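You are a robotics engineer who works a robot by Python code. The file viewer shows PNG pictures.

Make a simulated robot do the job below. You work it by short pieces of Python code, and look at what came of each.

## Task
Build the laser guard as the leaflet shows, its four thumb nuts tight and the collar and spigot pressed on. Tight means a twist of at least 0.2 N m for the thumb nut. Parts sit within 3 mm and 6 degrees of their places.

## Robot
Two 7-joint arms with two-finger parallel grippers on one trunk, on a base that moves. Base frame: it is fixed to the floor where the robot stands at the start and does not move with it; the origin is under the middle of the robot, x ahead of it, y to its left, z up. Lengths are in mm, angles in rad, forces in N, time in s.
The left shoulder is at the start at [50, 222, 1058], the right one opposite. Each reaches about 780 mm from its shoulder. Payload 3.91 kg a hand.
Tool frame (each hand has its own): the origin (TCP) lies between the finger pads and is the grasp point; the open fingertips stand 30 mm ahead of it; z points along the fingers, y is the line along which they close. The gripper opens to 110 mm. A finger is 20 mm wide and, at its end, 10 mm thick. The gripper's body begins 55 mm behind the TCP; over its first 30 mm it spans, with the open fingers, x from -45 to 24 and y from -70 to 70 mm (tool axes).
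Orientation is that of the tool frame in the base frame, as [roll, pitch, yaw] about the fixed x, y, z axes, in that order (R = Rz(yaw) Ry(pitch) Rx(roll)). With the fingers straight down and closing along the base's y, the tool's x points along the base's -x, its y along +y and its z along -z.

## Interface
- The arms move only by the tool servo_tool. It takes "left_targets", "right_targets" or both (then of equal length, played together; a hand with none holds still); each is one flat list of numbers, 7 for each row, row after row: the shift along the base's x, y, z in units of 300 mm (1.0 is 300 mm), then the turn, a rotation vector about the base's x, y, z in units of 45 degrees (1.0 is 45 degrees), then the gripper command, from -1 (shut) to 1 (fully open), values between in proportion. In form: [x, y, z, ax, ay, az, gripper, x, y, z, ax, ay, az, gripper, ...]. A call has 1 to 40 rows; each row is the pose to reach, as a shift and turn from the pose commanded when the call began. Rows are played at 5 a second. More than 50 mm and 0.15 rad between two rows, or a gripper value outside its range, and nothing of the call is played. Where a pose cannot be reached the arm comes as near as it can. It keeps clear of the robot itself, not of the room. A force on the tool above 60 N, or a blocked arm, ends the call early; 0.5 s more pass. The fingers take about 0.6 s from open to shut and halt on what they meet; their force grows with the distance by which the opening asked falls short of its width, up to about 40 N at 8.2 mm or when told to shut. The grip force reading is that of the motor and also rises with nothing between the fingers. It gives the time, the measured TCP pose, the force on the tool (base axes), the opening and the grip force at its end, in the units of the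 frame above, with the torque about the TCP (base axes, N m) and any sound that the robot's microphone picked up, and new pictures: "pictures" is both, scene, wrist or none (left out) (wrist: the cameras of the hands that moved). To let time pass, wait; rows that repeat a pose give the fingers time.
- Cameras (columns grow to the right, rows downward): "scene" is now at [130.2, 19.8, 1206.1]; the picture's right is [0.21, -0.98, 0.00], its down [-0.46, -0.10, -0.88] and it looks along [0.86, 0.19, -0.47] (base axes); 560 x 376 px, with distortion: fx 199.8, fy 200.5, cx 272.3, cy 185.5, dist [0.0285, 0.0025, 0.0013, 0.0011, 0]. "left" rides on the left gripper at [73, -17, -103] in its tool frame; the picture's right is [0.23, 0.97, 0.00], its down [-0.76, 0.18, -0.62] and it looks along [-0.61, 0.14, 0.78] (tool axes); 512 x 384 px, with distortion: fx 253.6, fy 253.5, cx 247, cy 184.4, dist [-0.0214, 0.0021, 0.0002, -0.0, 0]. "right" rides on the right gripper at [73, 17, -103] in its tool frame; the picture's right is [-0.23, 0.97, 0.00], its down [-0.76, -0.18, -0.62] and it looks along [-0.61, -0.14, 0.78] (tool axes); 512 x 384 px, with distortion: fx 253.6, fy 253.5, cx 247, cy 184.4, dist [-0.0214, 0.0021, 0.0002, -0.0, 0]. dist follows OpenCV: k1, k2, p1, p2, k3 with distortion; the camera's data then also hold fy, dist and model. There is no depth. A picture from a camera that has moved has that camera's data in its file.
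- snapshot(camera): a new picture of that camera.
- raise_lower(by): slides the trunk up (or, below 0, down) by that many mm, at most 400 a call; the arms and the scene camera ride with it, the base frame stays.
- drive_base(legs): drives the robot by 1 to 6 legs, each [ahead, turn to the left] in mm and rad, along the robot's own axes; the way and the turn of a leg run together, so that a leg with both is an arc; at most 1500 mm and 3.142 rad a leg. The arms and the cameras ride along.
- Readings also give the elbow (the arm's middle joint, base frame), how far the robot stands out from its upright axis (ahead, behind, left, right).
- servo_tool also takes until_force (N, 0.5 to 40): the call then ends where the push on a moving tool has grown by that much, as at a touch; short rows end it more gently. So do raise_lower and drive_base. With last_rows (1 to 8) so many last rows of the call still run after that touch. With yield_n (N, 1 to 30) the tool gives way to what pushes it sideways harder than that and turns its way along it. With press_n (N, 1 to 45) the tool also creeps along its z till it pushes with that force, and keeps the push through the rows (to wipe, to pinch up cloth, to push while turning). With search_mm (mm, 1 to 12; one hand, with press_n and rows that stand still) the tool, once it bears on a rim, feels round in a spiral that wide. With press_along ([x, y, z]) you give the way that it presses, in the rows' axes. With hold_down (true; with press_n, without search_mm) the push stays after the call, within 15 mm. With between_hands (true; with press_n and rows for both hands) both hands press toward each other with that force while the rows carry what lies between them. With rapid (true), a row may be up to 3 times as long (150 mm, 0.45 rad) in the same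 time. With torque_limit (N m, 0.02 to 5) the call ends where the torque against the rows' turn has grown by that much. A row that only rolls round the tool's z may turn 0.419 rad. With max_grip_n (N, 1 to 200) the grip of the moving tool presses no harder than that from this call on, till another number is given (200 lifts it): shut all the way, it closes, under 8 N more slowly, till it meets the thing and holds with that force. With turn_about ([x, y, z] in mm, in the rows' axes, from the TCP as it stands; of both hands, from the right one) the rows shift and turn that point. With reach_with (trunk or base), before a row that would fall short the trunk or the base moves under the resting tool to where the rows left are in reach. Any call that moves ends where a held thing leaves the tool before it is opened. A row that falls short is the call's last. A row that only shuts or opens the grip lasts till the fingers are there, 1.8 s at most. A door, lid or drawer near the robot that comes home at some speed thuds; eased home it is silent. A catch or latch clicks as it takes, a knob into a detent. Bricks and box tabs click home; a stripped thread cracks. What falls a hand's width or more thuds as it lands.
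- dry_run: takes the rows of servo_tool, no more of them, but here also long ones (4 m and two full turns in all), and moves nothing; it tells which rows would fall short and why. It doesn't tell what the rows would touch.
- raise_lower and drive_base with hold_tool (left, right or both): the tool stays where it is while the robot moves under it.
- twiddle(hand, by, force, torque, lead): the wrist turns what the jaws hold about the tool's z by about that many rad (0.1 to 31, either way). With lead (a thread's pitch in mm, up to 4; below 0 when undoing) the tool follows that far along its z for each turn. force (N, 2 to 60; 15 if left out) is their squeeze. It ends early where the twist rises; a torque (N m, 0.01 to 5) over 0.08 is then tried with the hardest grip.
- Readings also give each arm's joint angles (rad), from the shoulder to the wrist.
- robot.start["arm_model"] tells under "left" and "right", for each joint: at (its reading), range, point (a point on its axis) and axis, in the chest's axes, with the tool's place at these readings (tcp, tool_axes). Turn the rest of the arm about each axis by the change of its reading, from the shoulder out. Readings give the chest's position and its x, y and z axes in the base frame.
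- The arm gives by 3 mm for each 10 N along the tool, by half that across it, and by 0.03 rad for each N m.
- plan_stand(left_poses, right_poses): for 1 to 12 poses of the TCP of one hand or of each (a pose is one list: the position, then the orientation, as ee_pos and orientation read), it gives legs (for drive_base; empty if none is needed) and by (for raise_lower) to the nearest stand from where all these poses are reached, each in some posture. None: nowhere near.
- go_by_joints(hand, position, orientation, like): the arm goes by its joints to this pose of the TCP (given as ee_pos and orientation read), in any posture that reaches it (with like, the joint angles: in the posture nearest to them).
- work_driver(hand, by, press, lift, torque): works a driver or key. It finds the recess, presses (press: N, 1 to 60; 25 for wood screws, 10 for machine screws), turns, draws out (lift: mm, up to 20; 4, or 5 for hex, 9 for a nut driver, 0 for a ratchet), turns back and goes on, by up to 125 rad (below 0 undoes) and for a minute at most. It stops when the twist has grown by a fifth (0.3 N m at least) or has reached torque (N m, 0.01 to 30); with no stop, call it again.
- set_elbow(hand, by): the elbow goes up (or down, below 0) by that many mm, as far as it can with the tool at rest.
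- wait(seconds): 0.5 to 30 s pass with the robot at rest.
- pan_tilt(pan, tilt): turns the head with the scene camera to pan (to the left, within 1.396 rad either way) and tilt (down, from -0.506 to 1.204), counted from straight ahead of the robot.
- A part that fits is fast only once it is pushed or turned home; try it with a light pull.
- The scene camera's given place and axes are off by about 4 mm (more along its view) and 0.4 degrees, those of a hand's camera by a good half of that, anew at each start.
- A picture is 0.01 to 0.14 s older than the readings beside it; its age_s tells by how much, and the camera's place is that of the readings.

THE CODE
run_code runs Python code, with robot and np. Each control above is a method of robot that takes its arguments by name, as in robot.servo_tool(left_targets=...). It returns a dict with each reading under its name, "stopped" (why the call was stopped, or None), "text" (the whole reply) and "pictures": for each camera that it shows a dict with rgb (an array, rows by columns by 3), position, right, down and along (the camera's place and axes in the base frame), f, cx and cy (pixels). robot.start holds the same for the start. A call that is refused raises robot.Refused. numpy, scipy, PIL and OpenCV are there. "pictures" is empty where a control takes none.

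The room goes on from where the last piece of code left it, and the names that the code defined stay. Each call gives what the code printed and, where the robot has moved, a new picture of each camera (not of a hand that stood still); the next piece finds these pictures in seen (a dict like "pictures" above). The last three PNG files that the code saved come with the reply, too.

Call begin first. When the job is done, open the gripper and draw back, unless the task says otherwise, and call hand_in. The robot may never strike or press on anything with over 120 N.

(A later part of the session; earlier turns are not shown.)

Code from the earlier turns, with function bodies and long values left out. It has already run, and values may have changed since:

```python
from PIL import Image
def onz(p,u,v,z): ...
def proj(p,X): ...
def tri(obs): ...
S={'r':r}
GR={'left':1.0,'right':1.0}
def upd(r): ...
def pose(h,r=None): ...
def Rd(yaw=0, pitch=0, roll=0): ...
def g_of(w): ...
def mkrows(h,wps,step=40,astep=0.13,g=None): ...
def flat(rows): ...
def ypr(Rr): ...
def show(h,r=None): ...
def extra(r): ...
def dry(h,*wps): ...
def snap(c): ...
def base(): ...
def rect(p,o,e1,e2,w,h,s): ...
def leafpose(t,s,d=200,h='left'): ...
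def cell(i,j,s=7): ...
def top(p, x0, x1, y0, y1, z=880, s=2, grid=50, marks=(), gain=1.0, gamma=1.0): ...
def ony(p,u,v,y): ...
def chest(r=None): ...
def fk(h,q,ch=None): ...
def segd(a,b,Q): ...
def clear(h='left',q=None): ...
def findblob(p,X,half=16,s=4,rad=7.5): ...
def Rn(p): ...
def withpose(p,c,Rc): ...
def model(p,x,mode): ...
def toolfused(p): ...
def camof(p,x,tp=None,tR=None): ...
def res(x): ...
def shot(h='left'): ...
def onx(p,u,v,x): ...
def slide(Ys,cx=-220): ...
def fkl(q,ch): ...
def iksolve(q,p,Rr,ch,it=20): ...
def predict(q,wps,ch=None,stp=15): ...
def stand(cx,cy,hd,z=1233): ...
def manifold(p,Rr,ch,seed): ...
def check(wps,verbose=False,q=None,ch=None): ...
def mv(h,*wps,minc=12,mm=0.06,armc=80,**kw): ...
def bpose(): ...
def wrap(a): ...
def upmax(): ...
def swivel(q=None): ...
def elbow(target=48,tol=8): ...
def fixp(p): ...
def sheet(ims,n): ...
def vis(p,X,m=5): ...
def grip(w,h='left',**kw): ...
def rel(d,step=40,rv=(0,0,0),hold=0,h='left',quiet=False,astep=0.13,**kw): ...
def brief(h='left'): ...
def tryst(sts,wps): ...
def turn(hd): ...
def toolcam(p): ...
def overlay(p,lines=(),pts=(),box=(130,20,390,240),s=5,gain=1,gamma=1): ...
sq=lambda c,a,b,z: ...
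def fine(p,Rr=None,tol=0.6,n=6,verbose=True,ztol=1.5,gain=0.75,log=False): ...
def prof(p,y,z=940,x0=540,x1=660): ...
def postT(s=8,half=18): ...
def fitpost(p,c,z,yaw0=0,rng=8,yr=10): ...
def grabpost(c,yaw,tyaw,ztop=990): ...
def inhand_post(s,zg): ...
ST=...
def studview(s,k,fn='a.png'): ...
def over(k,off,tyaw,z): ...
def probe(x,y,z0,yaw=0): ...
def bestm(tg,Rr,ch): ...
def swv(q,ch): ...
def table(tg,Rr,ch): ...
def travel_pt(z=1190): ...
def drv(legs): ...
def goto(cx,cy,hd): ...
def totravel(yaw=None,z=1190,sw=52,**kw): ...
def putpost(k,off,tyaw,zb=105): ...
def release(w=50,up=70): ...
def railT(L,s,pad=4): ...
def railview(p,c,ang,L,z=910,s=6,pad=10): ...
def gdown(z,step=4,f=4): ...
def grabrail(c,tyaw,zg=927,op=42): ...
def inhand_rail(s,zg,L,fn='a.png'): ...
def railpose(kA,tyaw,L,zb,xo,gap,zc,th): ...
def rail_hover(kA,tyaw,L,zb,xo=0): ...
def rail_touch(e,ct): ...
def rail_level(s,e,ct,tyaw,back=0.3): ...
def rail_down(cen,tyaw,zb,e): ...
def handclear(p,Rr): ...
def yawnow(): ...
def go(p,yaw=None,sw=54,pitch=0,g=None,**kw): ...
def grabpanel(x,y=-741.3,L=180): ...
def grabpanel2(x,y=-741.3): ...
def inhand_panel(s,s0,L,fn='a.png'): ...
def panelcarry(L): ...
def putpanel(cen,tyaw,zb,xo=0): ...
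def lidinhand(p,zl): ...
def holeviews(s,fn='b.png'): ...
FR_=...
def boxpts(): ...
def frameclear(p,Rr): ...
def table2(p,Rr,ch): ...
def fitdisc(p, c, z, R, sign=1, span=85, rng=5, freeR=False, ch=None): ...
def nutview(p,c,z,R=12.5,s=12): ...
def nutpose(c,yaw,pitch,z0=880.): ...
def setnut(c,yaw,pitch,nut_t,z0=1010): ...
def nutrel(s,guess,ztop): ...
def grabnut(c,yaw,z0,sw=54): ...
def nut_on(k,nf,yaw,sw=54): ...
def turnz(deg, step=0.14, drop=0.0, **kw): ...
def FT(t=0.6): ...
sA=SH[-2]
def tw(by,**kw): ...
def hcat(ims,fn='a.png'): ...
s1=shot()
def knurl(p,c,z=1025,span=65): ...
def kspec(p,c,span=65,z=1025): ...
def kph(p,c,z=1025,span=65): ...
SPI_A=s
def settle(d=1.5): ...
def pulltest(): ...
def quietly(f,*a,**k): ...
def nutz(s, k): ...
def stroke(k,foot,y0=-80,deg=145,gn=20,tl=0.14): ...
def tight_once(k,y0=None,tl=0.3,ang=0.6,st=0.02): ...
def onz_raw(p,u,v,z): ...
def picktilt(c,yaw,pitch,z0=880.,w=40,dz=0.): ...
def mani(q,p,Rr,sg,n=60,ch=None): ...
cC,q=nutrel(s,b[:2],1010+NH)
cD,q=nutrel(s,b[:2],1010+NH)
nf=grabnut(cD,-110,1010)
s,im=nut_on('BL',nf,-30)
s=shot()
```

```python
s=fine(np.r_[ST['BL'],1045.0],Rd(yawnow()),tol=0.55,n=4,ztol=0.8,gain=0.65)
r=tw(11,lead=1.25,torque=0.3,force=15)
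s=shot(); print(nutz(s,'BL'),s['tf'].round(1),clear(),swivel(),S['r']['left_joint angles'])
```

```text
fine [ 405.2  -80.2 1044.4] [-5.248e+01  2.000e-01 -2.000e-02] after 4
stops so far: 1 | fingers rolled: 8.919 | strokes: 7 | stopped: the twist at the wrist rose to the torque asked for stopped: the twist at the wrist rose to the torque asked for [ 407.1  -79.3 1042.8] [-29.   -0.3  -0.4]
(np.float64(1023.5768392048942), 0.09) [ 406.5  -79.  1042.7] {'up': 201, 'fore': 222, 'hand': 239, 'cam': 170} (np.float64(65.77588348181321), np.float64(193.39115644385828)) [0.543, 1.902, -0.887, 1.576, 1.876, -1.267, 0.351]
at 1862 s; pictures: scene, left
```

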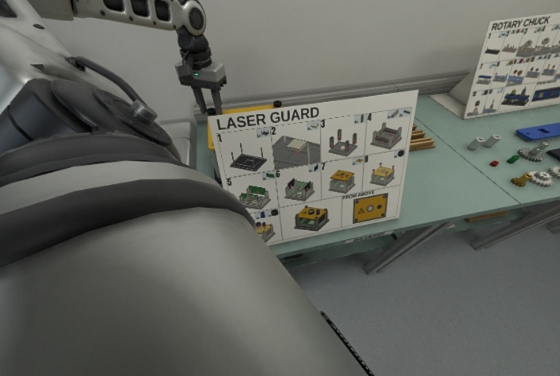

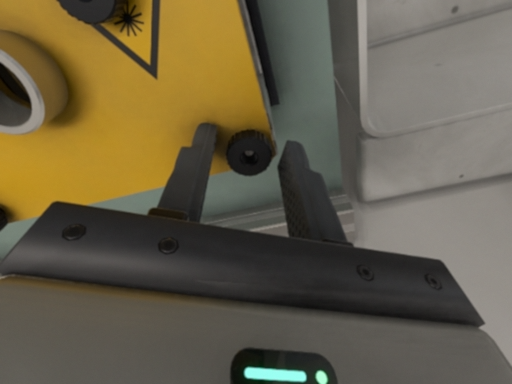

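```python
for i in range(4):
    d,r=tight_once('BL',-100 if i==0 else None,tl=0.33,ang=0.5,st=0.015)
    if r['stopped']: break
d,r=tight_once('BL',None,tl=0.27,ang=0.12,st=0.012)
quietly(grip,36); s=shot(); print(kph(s,ST['BL']),nutz(s,'BL'))
```

```text
top 1024.8 T0 0.00 F0 [-2.08  0.57  0.3 ] turned 9.4 Tz -0.04 phase0 (3.9, 0.048) stopped in row 13 (left hand): the torque grew by the amount asked; th  False
top 1023.3 T0 0.04 F0 [-0.78 -0.04 -0.7 ] turned 0.4 Tz -0.03 phase0 (-4.4, 0.072) stopped in row 3 (left hand): the torque grew by the amount asked; the  False
(-4.6, 0.073) (np.float64(1024.074345754015), 0.1)
at 1879 s; pictures: scene, left
```

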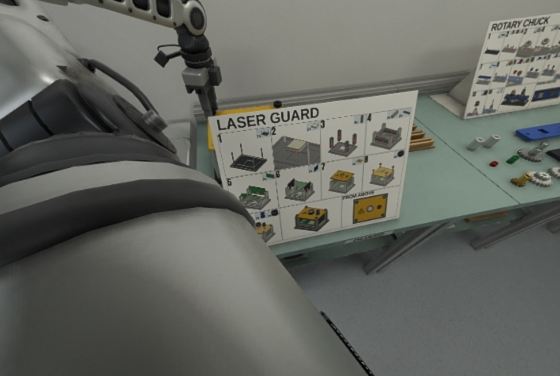

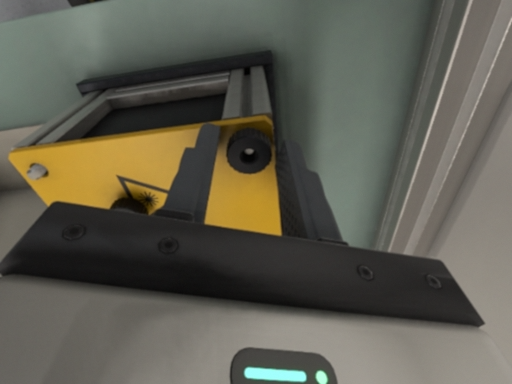

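```python
rel([0,0,45],step=12,quiet=True)
for st in [(-253,-87,-64),(-253,-87,-56),(-280,-30,-64),(-300,20,-67)]:
    print(st)
    for yaw in(-80,-215): table(np.r_[ST['FL'],1046],Rd(yaw),stand(*st))
    table(np.r_[cC,1044],Rd(-100),stand(*st))
```

```text
(-253, -87, -64)
[ 266.  -80. 1046.] 29:0.11/131 41:0.23/131 49:0.30/131 58:0.31/131 69:0.31/131 78:0.31/131 q7 -0.2
[ 266.  -80. 1046.] 29:0.11/131 40:0.22/131 48:0.29/131 60:0.31/131 68:0.31/131 81:0.31/131 q7 -2.5
[ 315. -120. 1044.] 30:0.21/168 38:0.29/168 50:0.43/166 58:0.52/165 68:0.54/162 80:0.54/157 q7 -0.5
(-253, -87, -56)
[ 266.  -80. 1046.] 31:0.16/131 39:0.26/131 48:0.37/131 60:0.37/131 67:0.37/131 82:0.37/131 q7 -0.1
[ 266.  -80. 1046.] 29:0.13/131 41:0.28/131 49:0.37/131 58:0.37/131 69:0.37/131 80:0.37/131 q7 -2.8
[ 315. -120. 1044.] 29:0.17/168 41:0.33/167 50:0.45/166 60:0.58/165 69:0.62/162 79:0.59/159 q7 -0.5
(-280, -30, -64)
[ 266.  -80. 1046.] 29:0.17/131 41:0.31/131 50:0.41/131 58:0.47/131 70:0.47/131 79:0.47/131 q7 -0.1
[ 266.  -80. 1046.] 29:0.16/131 40:0.30/131 49:0.40/131 61:0.47/131 71:0.47/131 79:0.47/131 q7 -2.4
[ 315. -120. 1044.] 29:0.22/167 42:0.37/166 51:0.49/165 60:0.61/164 69:0.71/161 79:0.57/158 q7 -0.5
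(-300, 20, -67)
[ 266.  -80. 1046.] 31:0.22/131 40:0.32/131 48:0.43/131 61:0.59/131 69:0.60/131 80:0.57/131 q7 -0.0
[ 266.  -80. 1046.] 30:0.20/131 38:0.30/131 51:0.46/131 59:0.57/131 70:0.60/131 78:0.60/131 q7 -2.4
[ 315. -120. 1044.]  q7
at 1880 s; pictures: scene, left
```

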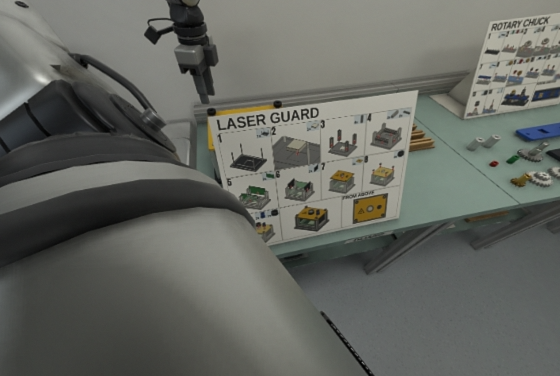

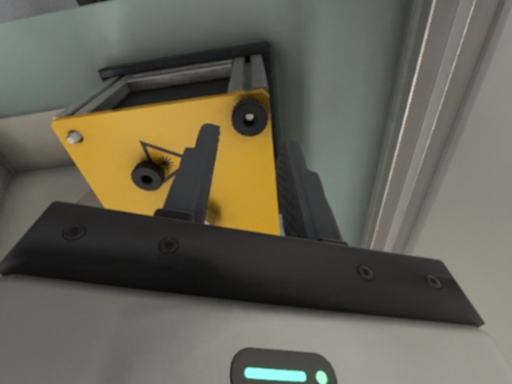

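```python
nf=grabnut(cC,-105,1010); print(nf)
go([290,-90,1082],-70)
s,im=nut_on('FL',nf,-68); im.save('b.png'); print(clear(),handclear(*pose('left')),S['r']['left_joint angles'],swivel())
```

```text
nut [ 314.7 -118.8] 0.02
e [ 0.08  0.26 -0.48] 0.1 2
grip op 24.6 gf 23.0 F [ 0.7 -0.1  0.4]  
in hand [ 0.16 -0.3 ] 0.09 foot z 33.9 [-104.8    -0.11   -0.36]
[ 0.15969599 -0.30185942 33.89338824]
fine [ 266.2  -79.5 1055.4] [-67.95  -0.15  -0.28] after 8
 p [ 266.3  -78.4 1049.8] ypr [-67.9   0.1  -0.3] F [-0.9 -3.3 -0.3] T [ 0.03 -0.05  0.02] op 24.6 | stopped in row 13 (left hand): the force on the tool changed by as much as was asked; the commanded pose now lies on the row's line, as far along as the tool got 
foot [ 265.56  -78.94 1015.67]
{'up': 226, 'fore': 134, 'hand': 98, 'cam': 96} 25.63909290433324 [0.389, 2.299, -0.941, 2.201, 1.977, -0.883, -0.063] (np.float64(45.466682349761605), np.float64(251.77632195999712))
at 1902 s; pictures: scene, left, a.png, b.png
```

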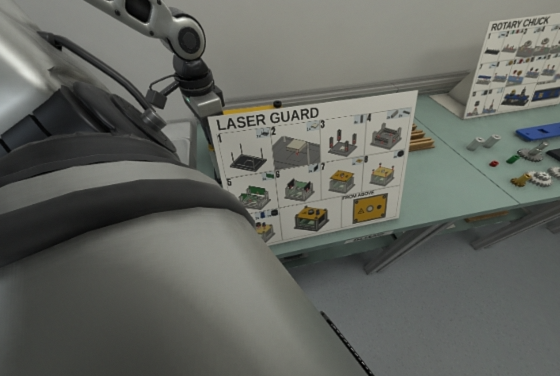

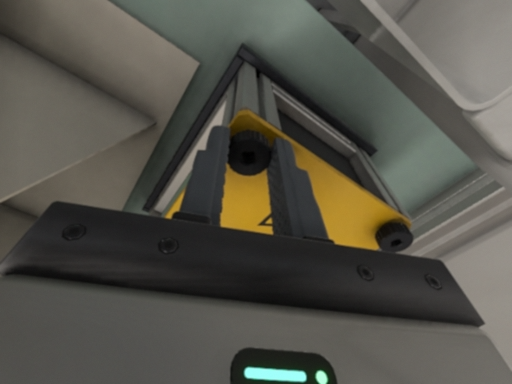

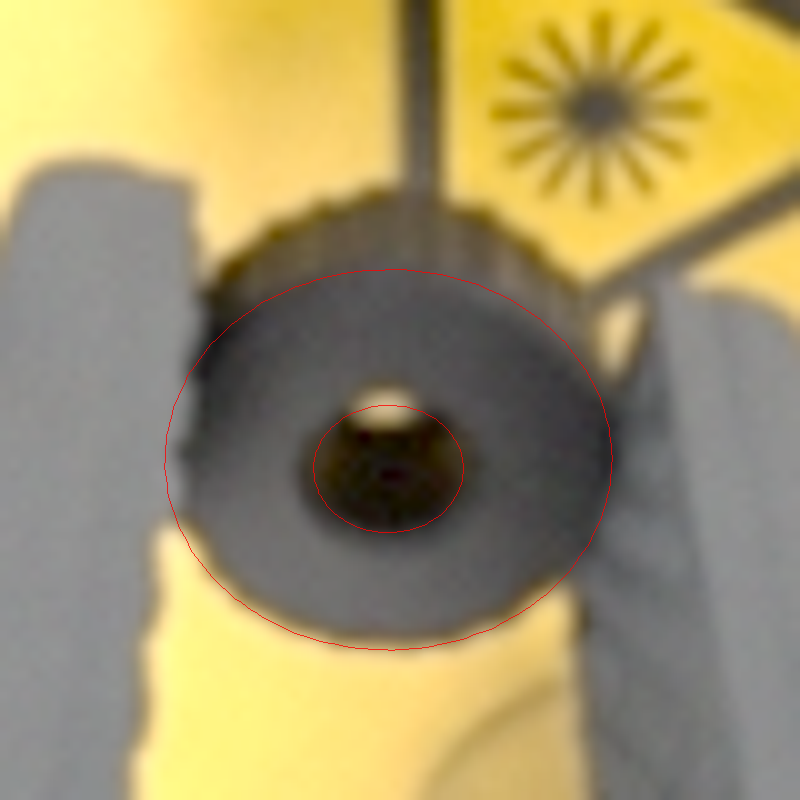

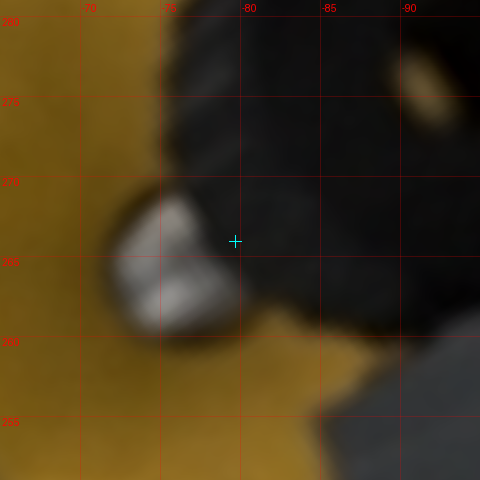

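```python
rel([-0.2,-1.0,-0.5],hold=2,quiet=True); print(FT())
r=turnz(150,press_n=4,torque_limit=0.2)
s=shot(); print('foot',(s['tf']+s['Rf']@nf).round(2),yawnow(),clear(),swivel(),S['r']['left_joint angles'])
ok=pulltest()
```

```text
(array([-0.88, -0.33,  3.2 ]), array([-0.022,  0.004, -0.02 ]), array([ 266.2,  -78.5, 1049.8]))
 p [ 265.9  -81.2 1048. ] ypr [142.   -0.2  -0.3] F [ 2.3 -3.   2.8] T [0.03 0.03 0.01] op 24.6 |  
foot [ 266.35  -81.2  1014.26] -218.00214091318315 {'up': 223, 'fore': 132, 'hand': 97, 'cam': 164} (np.float64(61.282433787399356), np.float64(252.16743685893465)) [0.716, 2.164, -1.065, 2.206, 1.792, -1.119, -2.571]
[ 2.78 -0.48  0.6 ] [ 265.9  -81.3 1048. ] 
[ 2.38 -4.31 -2.9 ] [ 265.9  -81.2 1048. ] 
held 2
at 1910 s; pictures: scene, left
```

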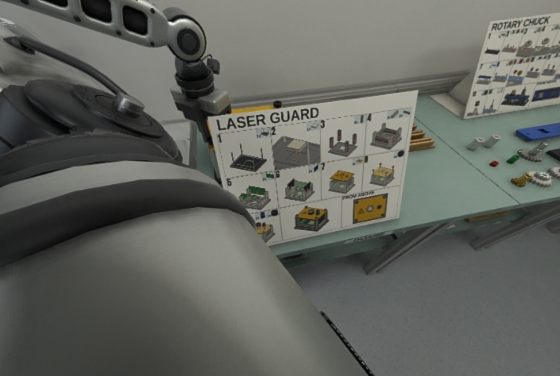

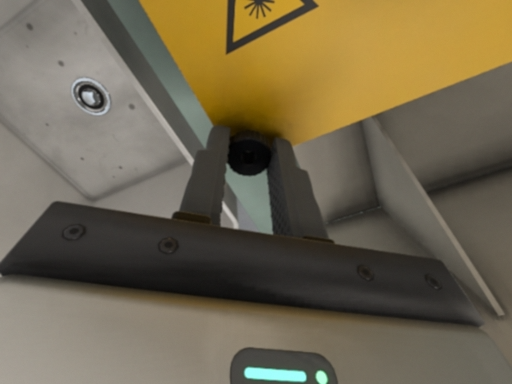

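```python
rel([0,0,-1.0],step=0.5,hold=2,quiet=True)
foot=1014.6
for i in range(5):
    d,r=stroke('FL',foot,y0=-68,deg=150); foot-=1.25*d/360
    if r['stopped']: break
print(foot)
```

```text
top 1030.1 turned 150 F [-1.7 -2.9  0.3] Tz 0.0 z 1048.1  
top 1029.5 turned 150 F [ 2.9 -2.2  0.4] Tz 0.04 z 1045.5  
top 1030.4 turned 150 F [ 2.6 -4.1  0. ] Tz -0.01 z 1046.0  
top 1028.6 turned 150 F [-2.8  4.   0.1] Tz 0.01 z 1045.7  
top 1028.0 turned 150 F [4.5 0.7 0. ] Tz 0.03 z 1045.9  
1011.9932098968766
at 1978 s; pictures: scene
```

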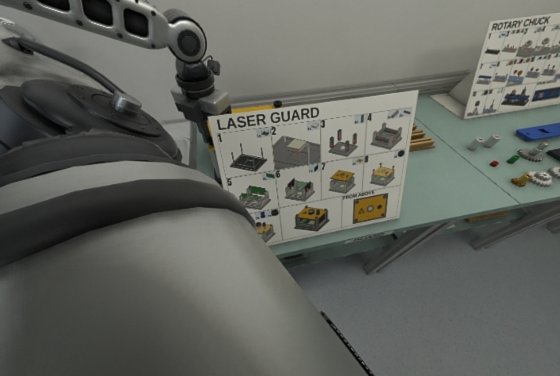

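```python
for i in range(6):
    d,r=stroke('FL',max(foot,1010.2),y0=-68,deg=150); foot-=1.25*d/360
    if r['stopped']: break
print(foot)
```

```text
top 1026.7 turned 150 F [ 1.7 -0.2  3.2] Tz 0.01 z 1045.2  
top 1026.9 turned 150 F [ 2.5 -2.9 -0.1] Tz 0.01 z 1043.2  
top 1025.6 turned 150 F [ 1.7 -3.4 -0.2] Tz 0.03 z 1043.8  
top 1024.7 turned 79 F [ 1.2  0.9 -0.3] Tz -0.11 z 1043.1 stopped in row 11 (left hand): the torque grew by the amount asked; the com 
1010.1551443846784
at 2027 s; pictures: scene, left
```

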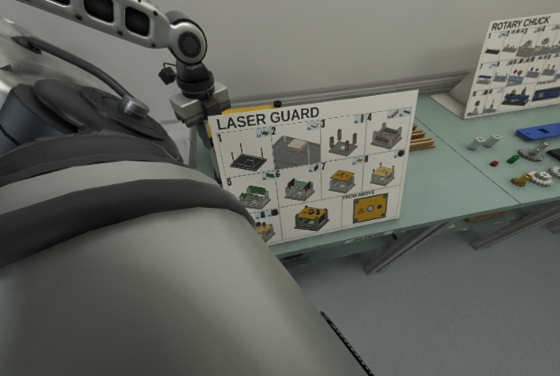

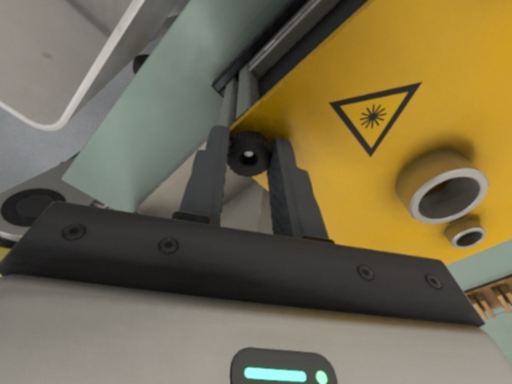

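```python
for i in range(4):
    d,r=tight_once('FL',-135,tl=0.33,ang=0.58,st=0.015)
    if r['stopped']: break
d,r=tight_once('FL',None,tl=0.27,ang=0.12,st=0.012)
quietly(grip,36); s=shot(); print(kph(s,ST['FL']),nutz(s,'FL'))
```

```text
top 1026.6 T0 0.02 F0 [ 1.89 -1.81  0.1 ] turned 32.3 Tz 0.25 phase0 (-7.3, 0.123)   False
top 1025.1 T0 0.09 F0 [ 2.37 -2.17  0.2 ] turned 29.3 Tz -0.17 phase0 (3.6, 0.008) stopped in row 37 (left hand): the torque grew by the amount asked; th  False
top 1024.5 T0 0.01 F0 [ 0.1  -3.34  0.4 ] turned 0.2 Tz -0.06 phase0 (5.0, 0.065) stopped in row 3 (left hand): the torque grew by the amount asked; the  False
(5.1, 0.097) (np.float64(1025.575417952011), 0.1)
at 2062 s; pictures: scene, left
```

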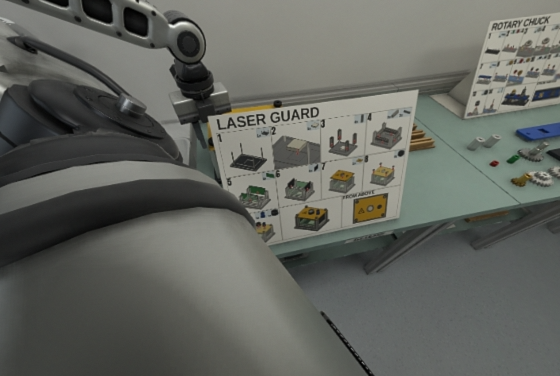

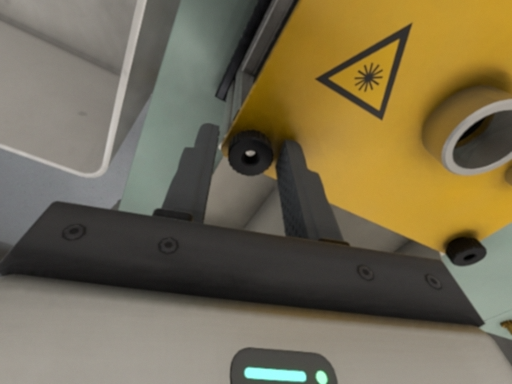

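```python
def recheck(k,yaw):
    rel([0,0,45],step=15,quiet=True); z=pose('left')[0][2]
    go(np.r_[ST[k],z],yaw,g=g_of(40))
    s=fine(np.r_[ST[k],1066],Rd(yaw),tol=1.0,n=2,verbose=False); print(k,nutrel(s,ST[k],1025)[0].round(1))
    r=rel(np.r_[ST[k],1044.5]-s['tf'],step=3,until_force=4,quiet=True); assert not r['stopped']
    d,r=tight_once(k,None,tl=0.27,ang=0.15,st=0.012)
    quietly(grip,38); return d,r
for k,y in(('BL',-140),('BR',-150),('FR',-160)):
    d,r=recheck(k,y)
    if not r['stopped'] or d>2: break
```

```text
BL [406.1 -79.4]
top 1023.1 T0 0.02 F0 [ 0.51 -1.14  0.  ] turned 1.8 Tz -0.04 phase0 (-4.8, 0.083) stopped in row 4 (left hand): the torque grew by the amount asked; the  False
BR [ 406.7 -279.6]
top 1023.3 T0 0.03 F0 [-1.   -0.49  0.2 ] turned 0.7 Tz -0.16 phase0 (-5.2, 0.078) stopped in row 3 (left hand): the torque grew by the amount asked; the  False
FR [ 266.8 -279.5]
top 1023.9 T0 -0.02 F0 [ 0.61 -1.84  0.2 ] turned 0.7 Tz -0.09 phase0 (-1.0, 0.092) stopped in row 3 (left hand): the torque grew by the amount asked; the  False
at 2099 s; pictures: scene, left
```

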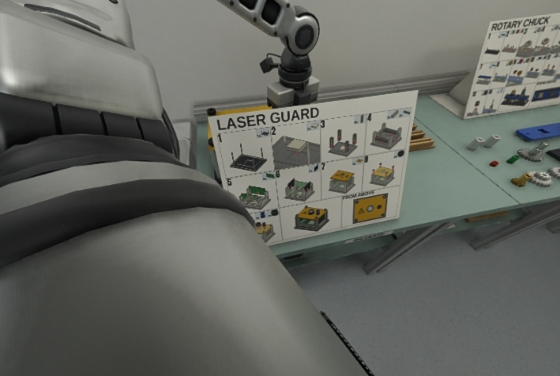

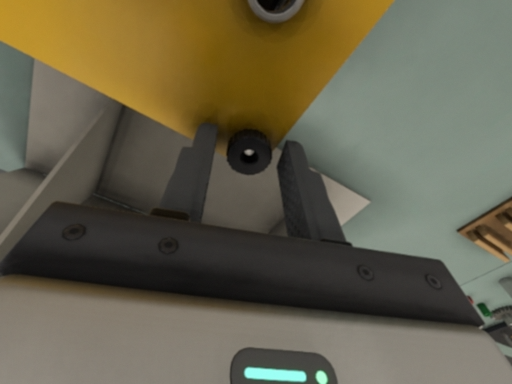

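```python
s=shot(); ph0=[kph(shot(),ST['FR'])[0] for i in range(3)]
quietly(grip,0,max_grip_n=200); y=yawnow()
r=rel([0,0,0],rv=(0,0,-0.024),astep=0.008,hold=0,quiet=True); t0=r['clock']; log=[(0,r['left_ft_torque'][2],round(y-yawnow(),2))]
for i in range(8):
    r=upd(robot.wait(seconds=0.5)); log.append((round(r['clock']-t0,1),r['left_ft_torque'][2],round(y-yawnow(),2)))
print(log)
quietly(grip,38); print(ph0,[kph(shot(),ST['FR'])[0] for i in range(3)])
```

```text
[(0, 0.32, np.float64(0.4)), (0.5, 0.19, np.float64(0.8)), (1.0, 0.16, np.float64(0.86)), (1.5, 0.08, np.float64(0.86)), (2.0, 0.04, np.float64(0.86)), (2.5, 0.1, np.float64(0.86)), (3.0, 0.08, np.float64(0.86)), (3.5, 0.08, np.float64(0.86)), (4.0, 0.07, np.float64(0.86))]
[-1.5, -1.8, -1.4] [-2.0, -2.1, -1.9]
at 2105 s; pictures: scene
```

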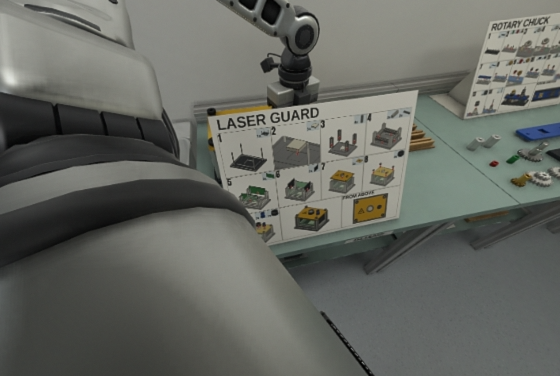

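```python
rel([0,0,50],step=15,quiet=True)
go([400,-300,1090],-150)
VS=[]
for p_,y_ in(([440,-370,1070],-190),([440,-390,1060],-235)):
    print(check([(np.array(p_,float),Rd(y_))]))
try:
    go([440,-365,1070],-180); VS.append(shot())
    go([440,-350,1070],-90); VS.append(shot())
except AssertionError as e: print('skip',e)
for i,s in enumerate(VS): Image.fromarray(s['rgb']).resize((1024,768),Image.BICUBIC).save('ab'[i]+'.png')
base()
```

```text
{'margin': -0.16, 'joint': 1, 'err': np.float64(0.2), 'up': 124, 'fore': 148, 'q': [-1.32, 2.49, 0.63, 0.47, 2.37, -1.44, -2.53], 'elb': [226.0, -177.0, 1284.0]}
{'margin': -0.43, 'joint': 7, 'err': np.float64(2.6), 'up': 91, 'fore': 97, 'q': [-1.52, 2.64, 0.76, 0.08, 2.36, -1.56, -3.43], 'elb': [203.0, -219.0, 1239.0]}
skip {'margin': -0.14, 'joint': 1, 'err': np.float64(0.1), 'up': 128, 'fore': 154, 'q': [-1.29, 2.47, 0.6, 0.52, 2.37, -1.42, -2.35], 'elb': [229.0, -171.0, 1290.0]}
base [-253.3  -87.2    0. ] -64.24 chest z 1238.6 [-480.0, 2.0] [533.0, 293.0, 594.0, 528.0]
at 2108 s; pictures: scene, left
```

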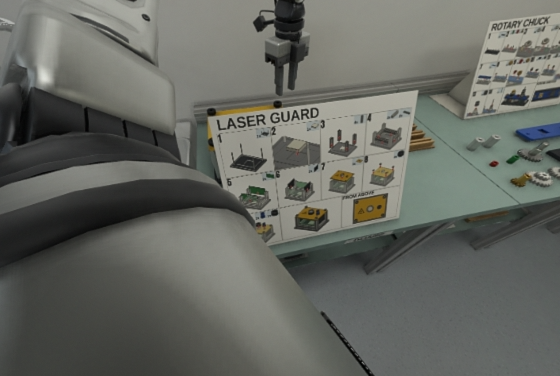

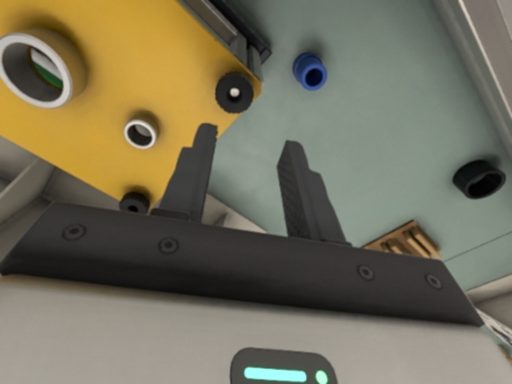

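```python
sN=shot()
def crop(p,P3,h=32,s=8,gain=1.4,gamma=0.6):
    uv=proj(p,np.array(P3,float)); uv=np.array(uv).ravel(); u,v=int(round(uv[0])),int(round(uv[1]))
    a=np.array(Image.fromarray(p['rgb']).crop((u-h,v-h,u+h,v+h)).resize((2*h*s,2*h*s),Image.BICUBIC)).astype(float)/255
    return Image.fromarray((np.clip(a*gain,0,1)**gamma*255).astype('uint8')),(u-h,v-h)
views=[sN,SPI_A,sA,s1]
for v in views: print(v['position'].round(),ypr(v['Rf']).round())
hcat([crop(v,[448,-345,905],h=30,s=6)[0] for v in views])
print([crop(v,[448,-345,905],h=30,s=6)[1] for v in views])
hcat([crop(v,[540,-620,890],h=36,s=8)[0] for v in views[:2]],'b.png')
```

```text
[ 454. -246. 1192.] [-150.   -0.   -0.]
[ 452. -219. 1206.] [-140.   -0.   -0.]
[ 470. -238. 1151.] [-160.   -0.   -0.]
[ 482. -277. 1146.] [168.  -1.   0.]
[(281, 41), (280, 64), (298, 59), (294, 11)]
at 2108 s; pictures: a.png, b.png
```

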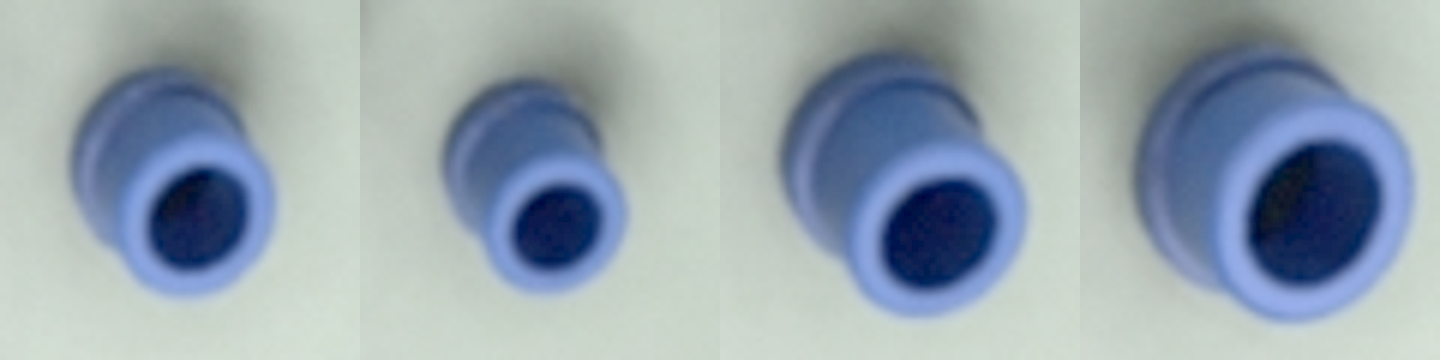

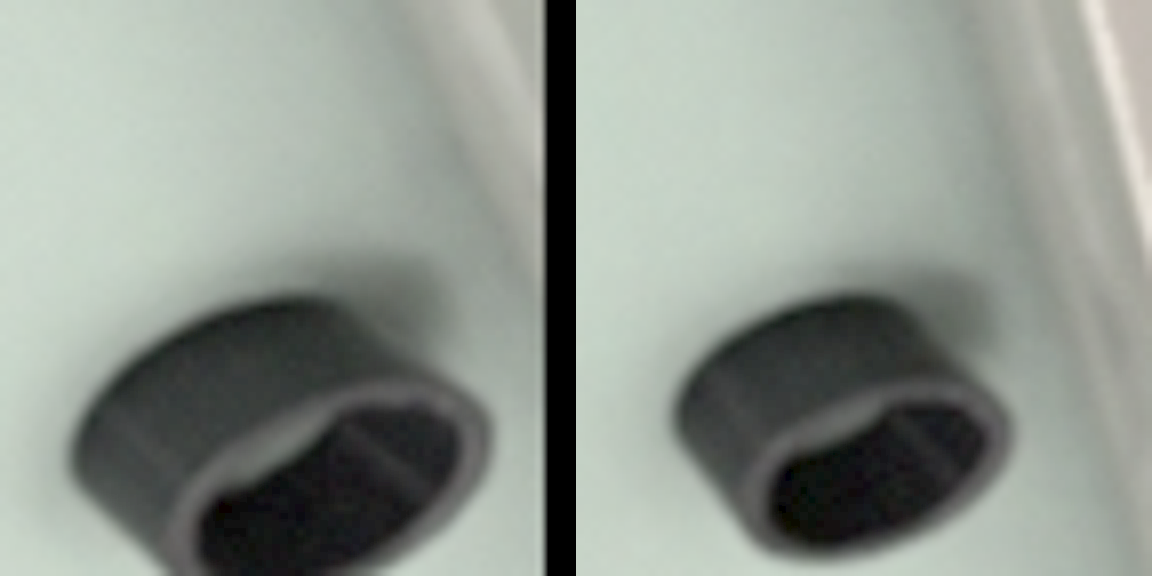

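```python
X,e=tri([(sN,313.7,76.8),(SPI_A,312.3,101.3),(sA,334.0,97.2),(s1,332.7,45.8)]); print(X.round(1),np.round(e,2))
def circ(c,z,R,n=40): return [[c[0]+R*np.cos(a),c[1]+R*np.sin(a),z] for a in np.linspace(0,2*np.pi,n)]
SP=X[:2]; zt=X[2]
L_=[circ(SP,zt,14),circ(SP,zt,9),circ(SP,880,17),circ(SP,894,17)]
hcat([overlay(v,L_,box=(o[0],o[1],o[0]+60,o[1]+60),s=8,gain=1.3,gamma=0.6) for v,o in ((sN,(281,41)),(sA,(298,59)),(s1,(294,11)))])
o=[crop(v,[540,-620,890],h=36,s=8)[1] for v in views[:2]]; print(o)
print(onz(SPI_A,o[1][0]+(885-576)/8-.5,o[1][1]+472/8-.5,905),onz(SPI_A,o[1][0]+(885-576)/8-.5,o[1][1]+472/8-.5,910))
```

```text
[ 446.8 -348.5  918.5] [1.38 0.32 0.74 0.78]
[(444, 123), (403, 155)]
[ 526.70725459 -657.29833396  905.        ] [ 525.46104452 -650.0188634   910.        ]
at 2108 s; pictures: a.png
```

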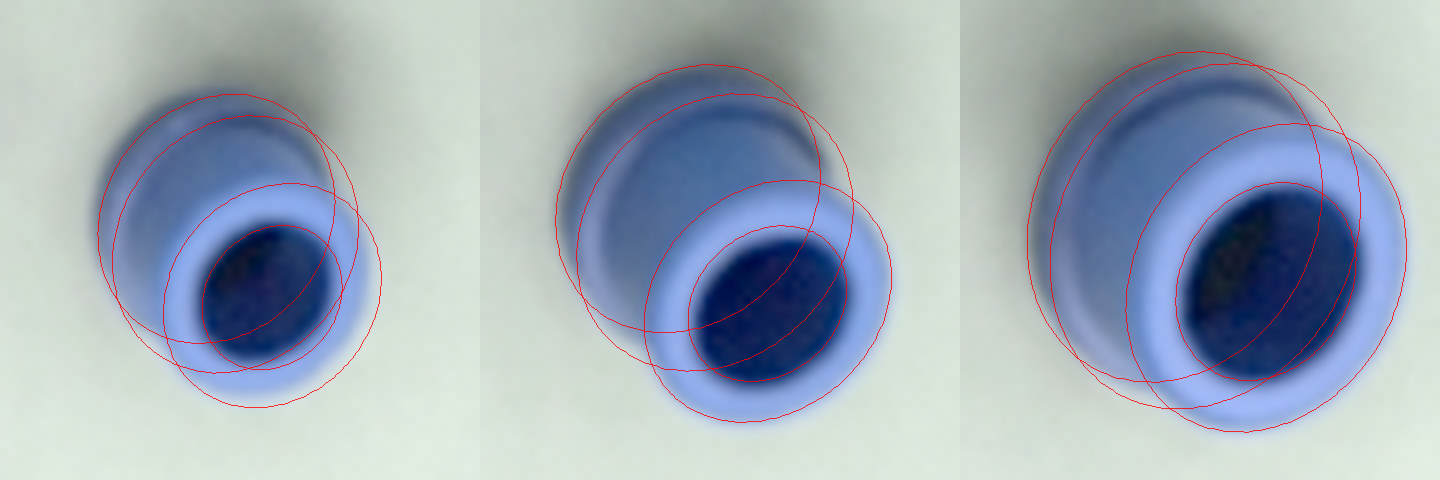

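```python
print(FR_.shape,FR_.min(0),FR_.max(0))
FR_=np.vstack([FR_]+[np.array(circ(ST[k],z,12.5,12)) for k in ST for z in(1017,1025)])
SP=np.array([446.8,-348.]); SH_=39.
def tpose(c,z,yaw,pitch,ahead):
    Rr=Rd(yaw,pitch); return np.r_[c,z]-Rr@[0,0,ahead],Rr
for yaw in(-215,-230,-245,-270):
    print(yaw,[(pi,round(frameclear(*tpose(SP,908,yaw,pi,18)))) for pi in(0,8,14,20)])
for st in [(-222,-200,-85),(-222,-250,-85),(-235,-160,-80),(-222,-200,-75)]:
    print(st)
    table(*tpose(SP,908,-235,14,18),stand(*st))
    p,Rr=tpose(SP,908,-235,14,18); table(p+[0,0,170],Rr,stand(*st))
    table(np.r_[336,-246,1060],Rd(-130),stand(*st))
    table(np.r_[336,-180,1050],Rd(-130),stand(*st))
```

```text
(1024, 3) [ 251. -295.  930.] [ 422.  -65. 1022.]
-215 [(0, 3), (8, 18), (14, 28), (20, 37)]
-230 [(0, 2), (8, 18), (14, 30), (20, 43)]
-245 [(0, 1), (8, 18), (14, 31), (20, 43)]
-270 [(0, 2), (8, 18), (14, 28), (20, 37)]
(-222, -200, -85)
[ 449. -352.  925.] 30:0.51/110 39:0.67/103 49:0.77/94 59:0.68/83 70:0.35/70 81:0.05/55 q7 3.1
[ 449. -352. 1095.] 29:0.36/155 38:0.45/149 48:0.51/141 58:0.43/133 71:0.31/118 81:0.20/105 q7 3.1
[ 336 -246 1060] 28:-0.00/178 40:0.03/175 48:0.05/171 57:0.07/164 71:0.09/142 80:0.11/121 q7 -1.3
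[ 336 -180 1050] 31:-0.06/179 40:-0.07/178 49:-0.07/175 58:-0.07/166 68:-0.08/152 78:-0.08/135 q7 -1.5
(-222, -250, -85)
[ 449. -352.  925.] 31:0.57/114 39:0.71/108 49:0.78/98 60:0.70/86 69:0.53/73 81:0.35/55 q7 3.0
[ 449. -352. 1095.] 31:0.36/157 40:0.41/152 50:0.46/144 59:0.44/136 71:0.31/121 79:0.23/110 q7 3.1
[ 336 -246 1060] 30:-0.07/180 40:-0.06/178 51:-0.06/174 60:-0.05/168 69:-0.05/154 79:-0.04/130 q7 -1.4
[ 336 -180 1050] 29:-0.11/180 40:-0.14/178 50:-0.16/170 59:-0.18/158 69:-0.19/142 79:-0.19/121 q7 -1.6
(-235, -160, -80)
[ 449. -352.  925.]  q7 
[ 449. -352. 1095.] 30:0.36/149 41:0.49/143 49:0.44/136 59:0.36/127 70:0.28/117 80:0.20/105 q7 3.0
[ 336 -246 1060] 28:0.11/183 39:0.19/178 51:0.26/167 60:0.31/157 71:0.36/138 79:0.39/123 q7 -1.1
[ 336 -180 1050] 30:0.08/185 39:0.11/181 50:0.14/174 59:0.16/165 68:0.18/154 81:0.20/135 q7 -1.3
(-222, -200, -75)
[ 449. -352.  925.]  q7 
[ 449. -352. 1095.] 30:0.35/150 40:0.44/143 49:0.48/137 59:0.40/128 70:0.30/117 79:0.22/106 q7 3.0
[ 336 -246 1060] 31:0.12/174 39:0.17/172 51:0.25/164 59:0.30/155 71:0.36/135 79:0.39/121 q7 -1.1
[ 336 -180 1050] 29:0.06/177 40:0.10/174 49:0.13/171 61:0.17/159 70:0.19/147 79:0.20/134 q7 -1.3
at 2108 s; pictures: none, as the robot has not moved
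```

```python
totravel(-150)
goto(-226,-235,-82)
print(pose('left')[0],clear(),swivel(),S['r']['left_joint angles'])
for yaw,pi in((-200,18),(-208,18),(-215,16)):
    p,Rr=tpose(SP,908,yaw,pi,18); ax=-Rr[:,2]
    print(yaw,pi,round(frameclear(p,Rr)),round(frameclear(p+[0,0,40],Rr)),check([(p+ax*60+[0,0,120],Rr),(p+[0,0,40],Rr),(p,Rr)]))
```

```text
elbow 77 -> 53 [-0.04  2.17 -0.33  1.25  2.26 -1.46 -1.95]
base [-229.1 -239.4    0. ] -81.6 chest z 1236.4 [-479.0, 3.0] [386.0, 293.0, 709.0, 528.0]
[ 424.4962068  -473.99353414 1189.9       ] {'up': 166, 'fore': 263, 'hand': 257, 'cam': 353} (np.float64(53.25731280148119), np.float64(148.94899237039823)) [-0.042, 2.171, -0.325, 1.253, 2.26, -1.461, -1.944]
-200 18 23 23 {'margin': 0.16, 'joint': 7, 'err': np.float64(0.2), 'up': 91, 'fore': 158, 'q': [0.17, 1.63, -0.85, 0.98, 2.15, -1.35, -2.84], 'elb': [299.0, -223.0, 1240.0]}
-208 18 29 28 {'margin': 0.05, 'joint': 7, 'err': np.float64(0.2), 'up': 89, 'fore': 157, 'q': [0.13, 1.62, -0.79, 1.0, 2.08, -1.37, -2.94], 'elb': [299.0, -224.0, 1238.0]}
-215 16 31 31 {'margin': -0.02, 'joint': 7, 'err': np.float64(0.2), 'up': 95, 'fore': 162, 'q': [0.18, 1.65, -0.86, 1.07, 2.06, -1.31, -3.01], 'elb': [298.0, -221.0, 1248.0]}
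at 2115 s; pictures: scene, right, left
```

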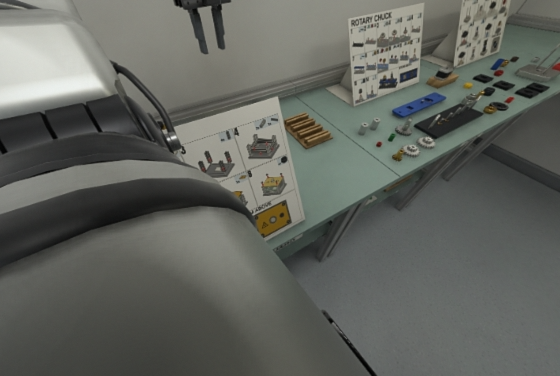

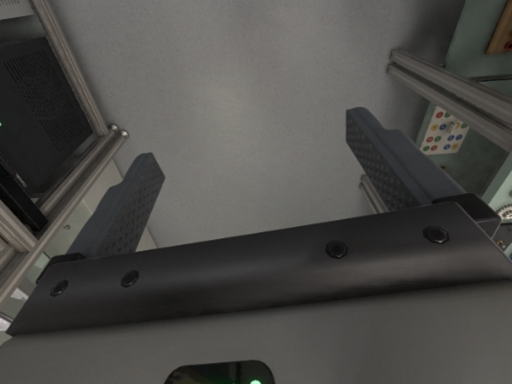

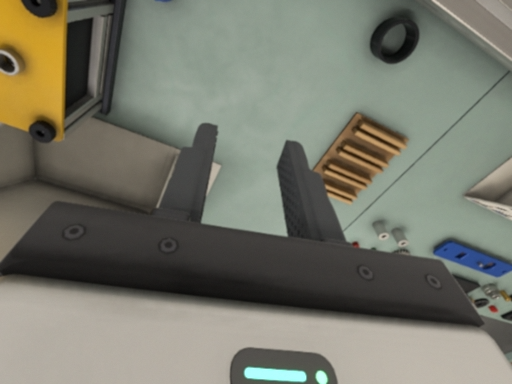

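```python
pc=np.array([450,-420,1120.])
for yaw,pi in((95,15),(100,16),(108,16)):
    p,Rr=tpose(SP,908,yaw,pi,18); ax=-Rr[:,2]
    wps=[(pc,Rd(y)) for y in(-110,-50,10,60)]+[(p+ax*60+[0,0,120],Rr),(p+[0,0,40],Rr),(p,Rr)]
    print(yaw,pi,round(frameclear(p,Rr)),round(frameclear(p+[0,0,40],Rr)),check(wps)); table(p,Rr,chest())
```

```text
95 15 32 33 {'margin': -0.54, 'joint': 5, 'err': np.float64(0.2), 'up': 134, 'fore': 171, 'q': [-1.11, 2.35, -0.78, 1.3, 3.4, -0.77, 1.87], 'elb': [247.0, -404.0, 1313.0]}
[ 447. -353.  925.] 29:0.66/120 39:0.75/112 50:0.83/102 59:0.73/90 70:0.46/76 79:0.14/61 q7 2.7
100 16 35 38 {'margin': -0.57, 'joint': 5, 'err': np.float64(0.2), 'up': 131, 'fore': 168, 'q': [-1.14, 2.35, -0.77, 1.26, 3.43, -0.83, 1.94], 'elb': [247.0, -407.0, 1306.0]}
[ 448. -353.  925.] 31:0.67/116 40:0.77/109 49:0.81/101 59:0.70/89 69:0.43/75 80:0.04/58 q7 2.7
108 16 35 44 {'margin': -0.61, 'joint': 5, 'err': np.float64(0.2), 'up': 128, 'fore': 166, 'q': [-1.17, 2.34, -0.78, 1.22, 3.47, -0.89, 2.05], 'elb': [249.0, -406.0, 1300.0]}
[ 448. -353.  925.] 30:0.63/115 39:0.77/109 50:0.77/98 60:0.68/87 70:0.31/73 80:-0.00/58 q7 2.8
at 2115 s; pictures: none, as the robot has not moved
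```

```python
GR['left']=g_of(46)
go(pc,-110,sw=50); VC=[shot()]
go(pc,20,sw=50); VC.append(shot())
go(pc,100,sw=48); print(S['r']['left_joint angles'],swivel())
p,Rr=tpose(SP,908,100,16,18); ax=-Rr[:,2]
mv('left',(p+ax*60+[0,0,70],Rr),quiet=True,step=30); elbow(45,4); print(S['r']['left_joint angles'],swivel(),clear())
print(check([(p+[0,0,40],Rr),(p,Rr)]))
s=shot(); VSP=[s]
L_=[circ(SP,919,14),circ(SP,919,8.7),circ(SP,880,16.5),circ(SP,893,16.5)]
o=crop(s,np.r_[SP,900],h=45)[1]; overlay(s,L_,box=(o[0],o[1],o[0]+90,o[1]+90),s=9,gain=1.3,gamma=0.6).save('a.png')
```

```text
[0.093, 2.128, -0.653, 1.332, 2.274, -1.267, 2.602] (np.float64(47.376107010048386), np.float64(163.2523956011474))
elbow 40 -> 42 [-0.05  2.03 -0.66  1.31  2.13 -1.34  2.63]
[-0.049, 2.03, -0.665, 1.314, 2.135, -1.339, 2.634] (np.float64(42.39129932049562), np.float64(162.93942747781583)) {'up': 149, 'fore': 231, 'hand': 284, 'cam': 314}
{'margin': 0.29, 'joint': 7, 'err': np.float64(0.0), 'up': 111, 'fore': 180, 'q': [-0.19, 1.76, -0.61, 1.26, 1.95, -1.16, 2.71], 'elb': [296.0, -235.0, 1277.0]}
at 2131 s; pictures: scene, left, a.png
```

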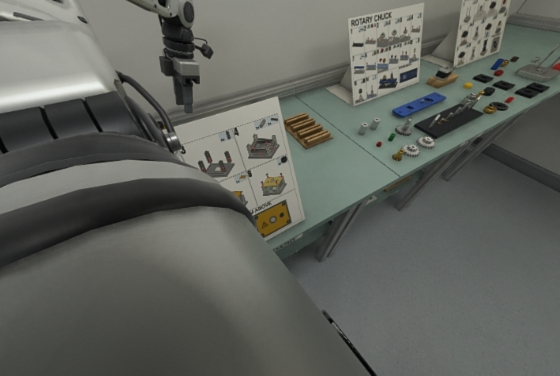

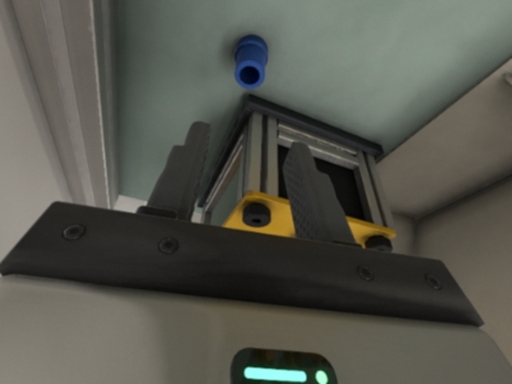

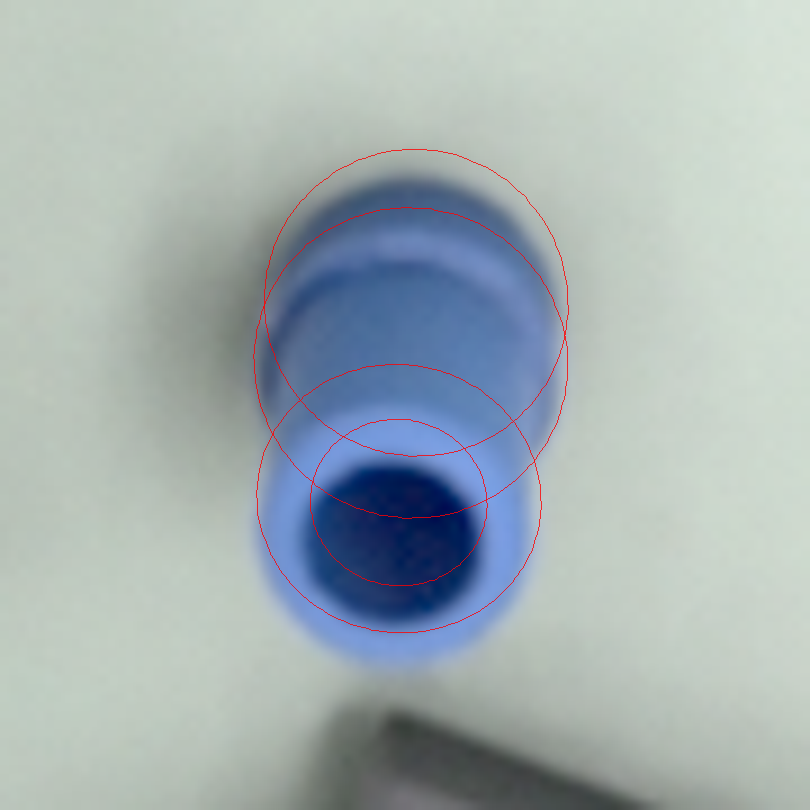

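```python
uv=(o[0]+392/9-.5,o[1]+544/9-.5)
X,e=tri([(sN,313.7,76.8),(SPI_A,312.3,101.3),(sA,334.0,97.2),(s1,332.7,45.8),(s,*uv),(s,*uv),(s,*uv)]); print(X.round(1),np.round(e,2))
SP=X[:2]; zt=X[2]
def spL(c,z0,H=None):
    H=H or SPH
    return [circ(c,z0+H,13.5),circ(c,z0+H,8.5),circ(c,z0,16),circ(c,z0+12,16)]
SPH=zt-880
hcat([overlay(s,spL(SP,880),box=(o[0]+10,o[1]+10,o[0]+80,o[1]+80),s=9,gain=1.3,gamma=0.6),overlay(s1,spL(SP,880),box=(294,11,354,71),s=10,gain=1.3,gamma=0.6)])
```

```text
[ 446.9 -346.5  923.4] [1.23 0.49 0.51 1.41 0.29 0.29 0.29]
at 2131 s; pictures: a.png
```

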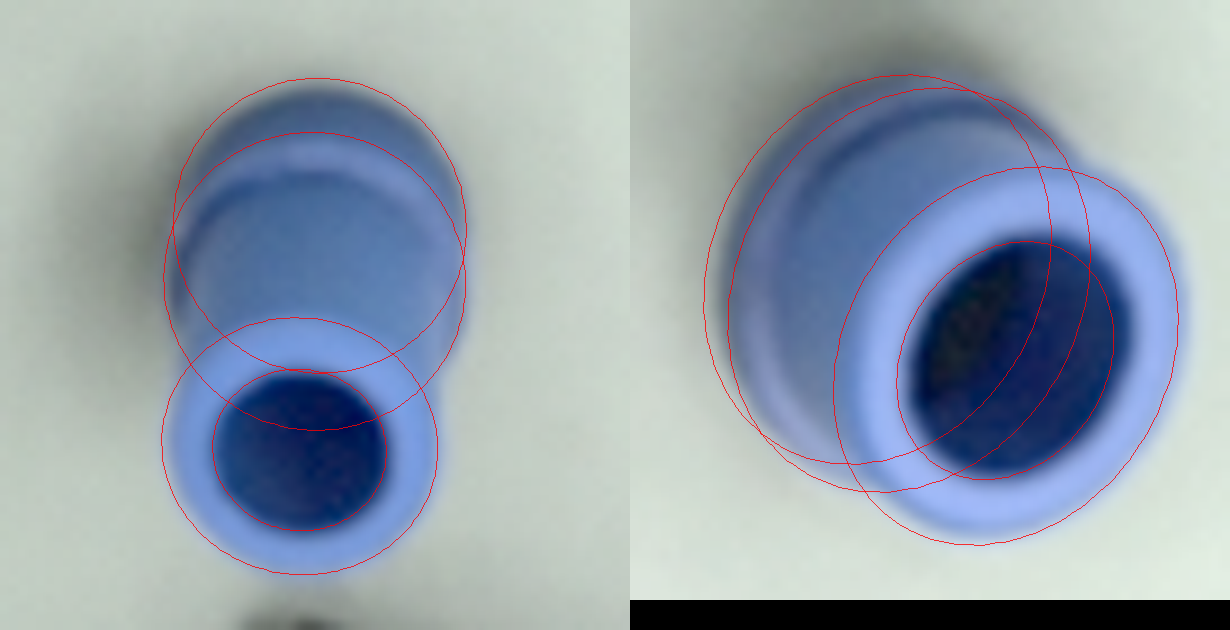

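```python
SPH=43.7
def spfit(s,c,z0,H=None): 
    c,R,q=fitdisc(s,c,z0+(H or SPH),8.3,span=175,rng=3.5,freeR=True,ch=[.4,.4,.2]); return c,R,q
print(spfit(s,SP,880))
def picksp(c,yaw,pitch,z0,zg=32,ahead=18,w=46):
    p,Rr=tpose(c,z0+zg,yaw,pitch,ahead)
    mv('left',(p+[0,0,40],Rr),quiet=True,step=20,g=g_of(w))
    s=fine(p+[0,0,34],Rr,tol=1.0,n=2,verbose=False); c,R,q=spfit(s,c,z0); print('spigot',c.round(1),R,q,clear(),round(frameclear(*pose('left'))))
    p,Rr=tpose(c,z0+zg,yaw,pitch,ahead)
    r=rel(p-s['tf'],step=3,until_force=4,quiet=True); assert not r['stopped']
    for i in range(4):
        s=shot(); c,R,q=spfit(s,c,z0); p,_=tpose(c,z0+zg,yaw,pitch,ahead); e=p-s['tf']
        if np.abs(e[:2]).max()<0.7 and abs(e[2])<1.2: break
        assert np.abs(e).max()<4,e
        r=rel(e*0.7,hold=2,quiet=True,until_force=4); assert not r['stopped']
    print('e',e.round(2),R,q,i,clear())
    return c
c=picksp(SP,100,16,880)
s=shot(); overlay(s,spL(c,880),box=(190,90,310,230),s=6,gain=1.3,gamma=0.6).save('a.png')
```

```text
(array([ 446.55920138, -346.40179749]), 8.72, 0.1)
spigot [ 445.9 -347.3] 8.71 0.09 {'up': 128, 'fore': 200, 'hand': 264, 'cam': 313} 36
e [-0.61  0.41  0.28] 8.75 0.09 1 {'up': 112, 'fore': 182, 'hand': 255, 'cam': 298}
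at 2137 s; pictures: scene, left, a.png
```

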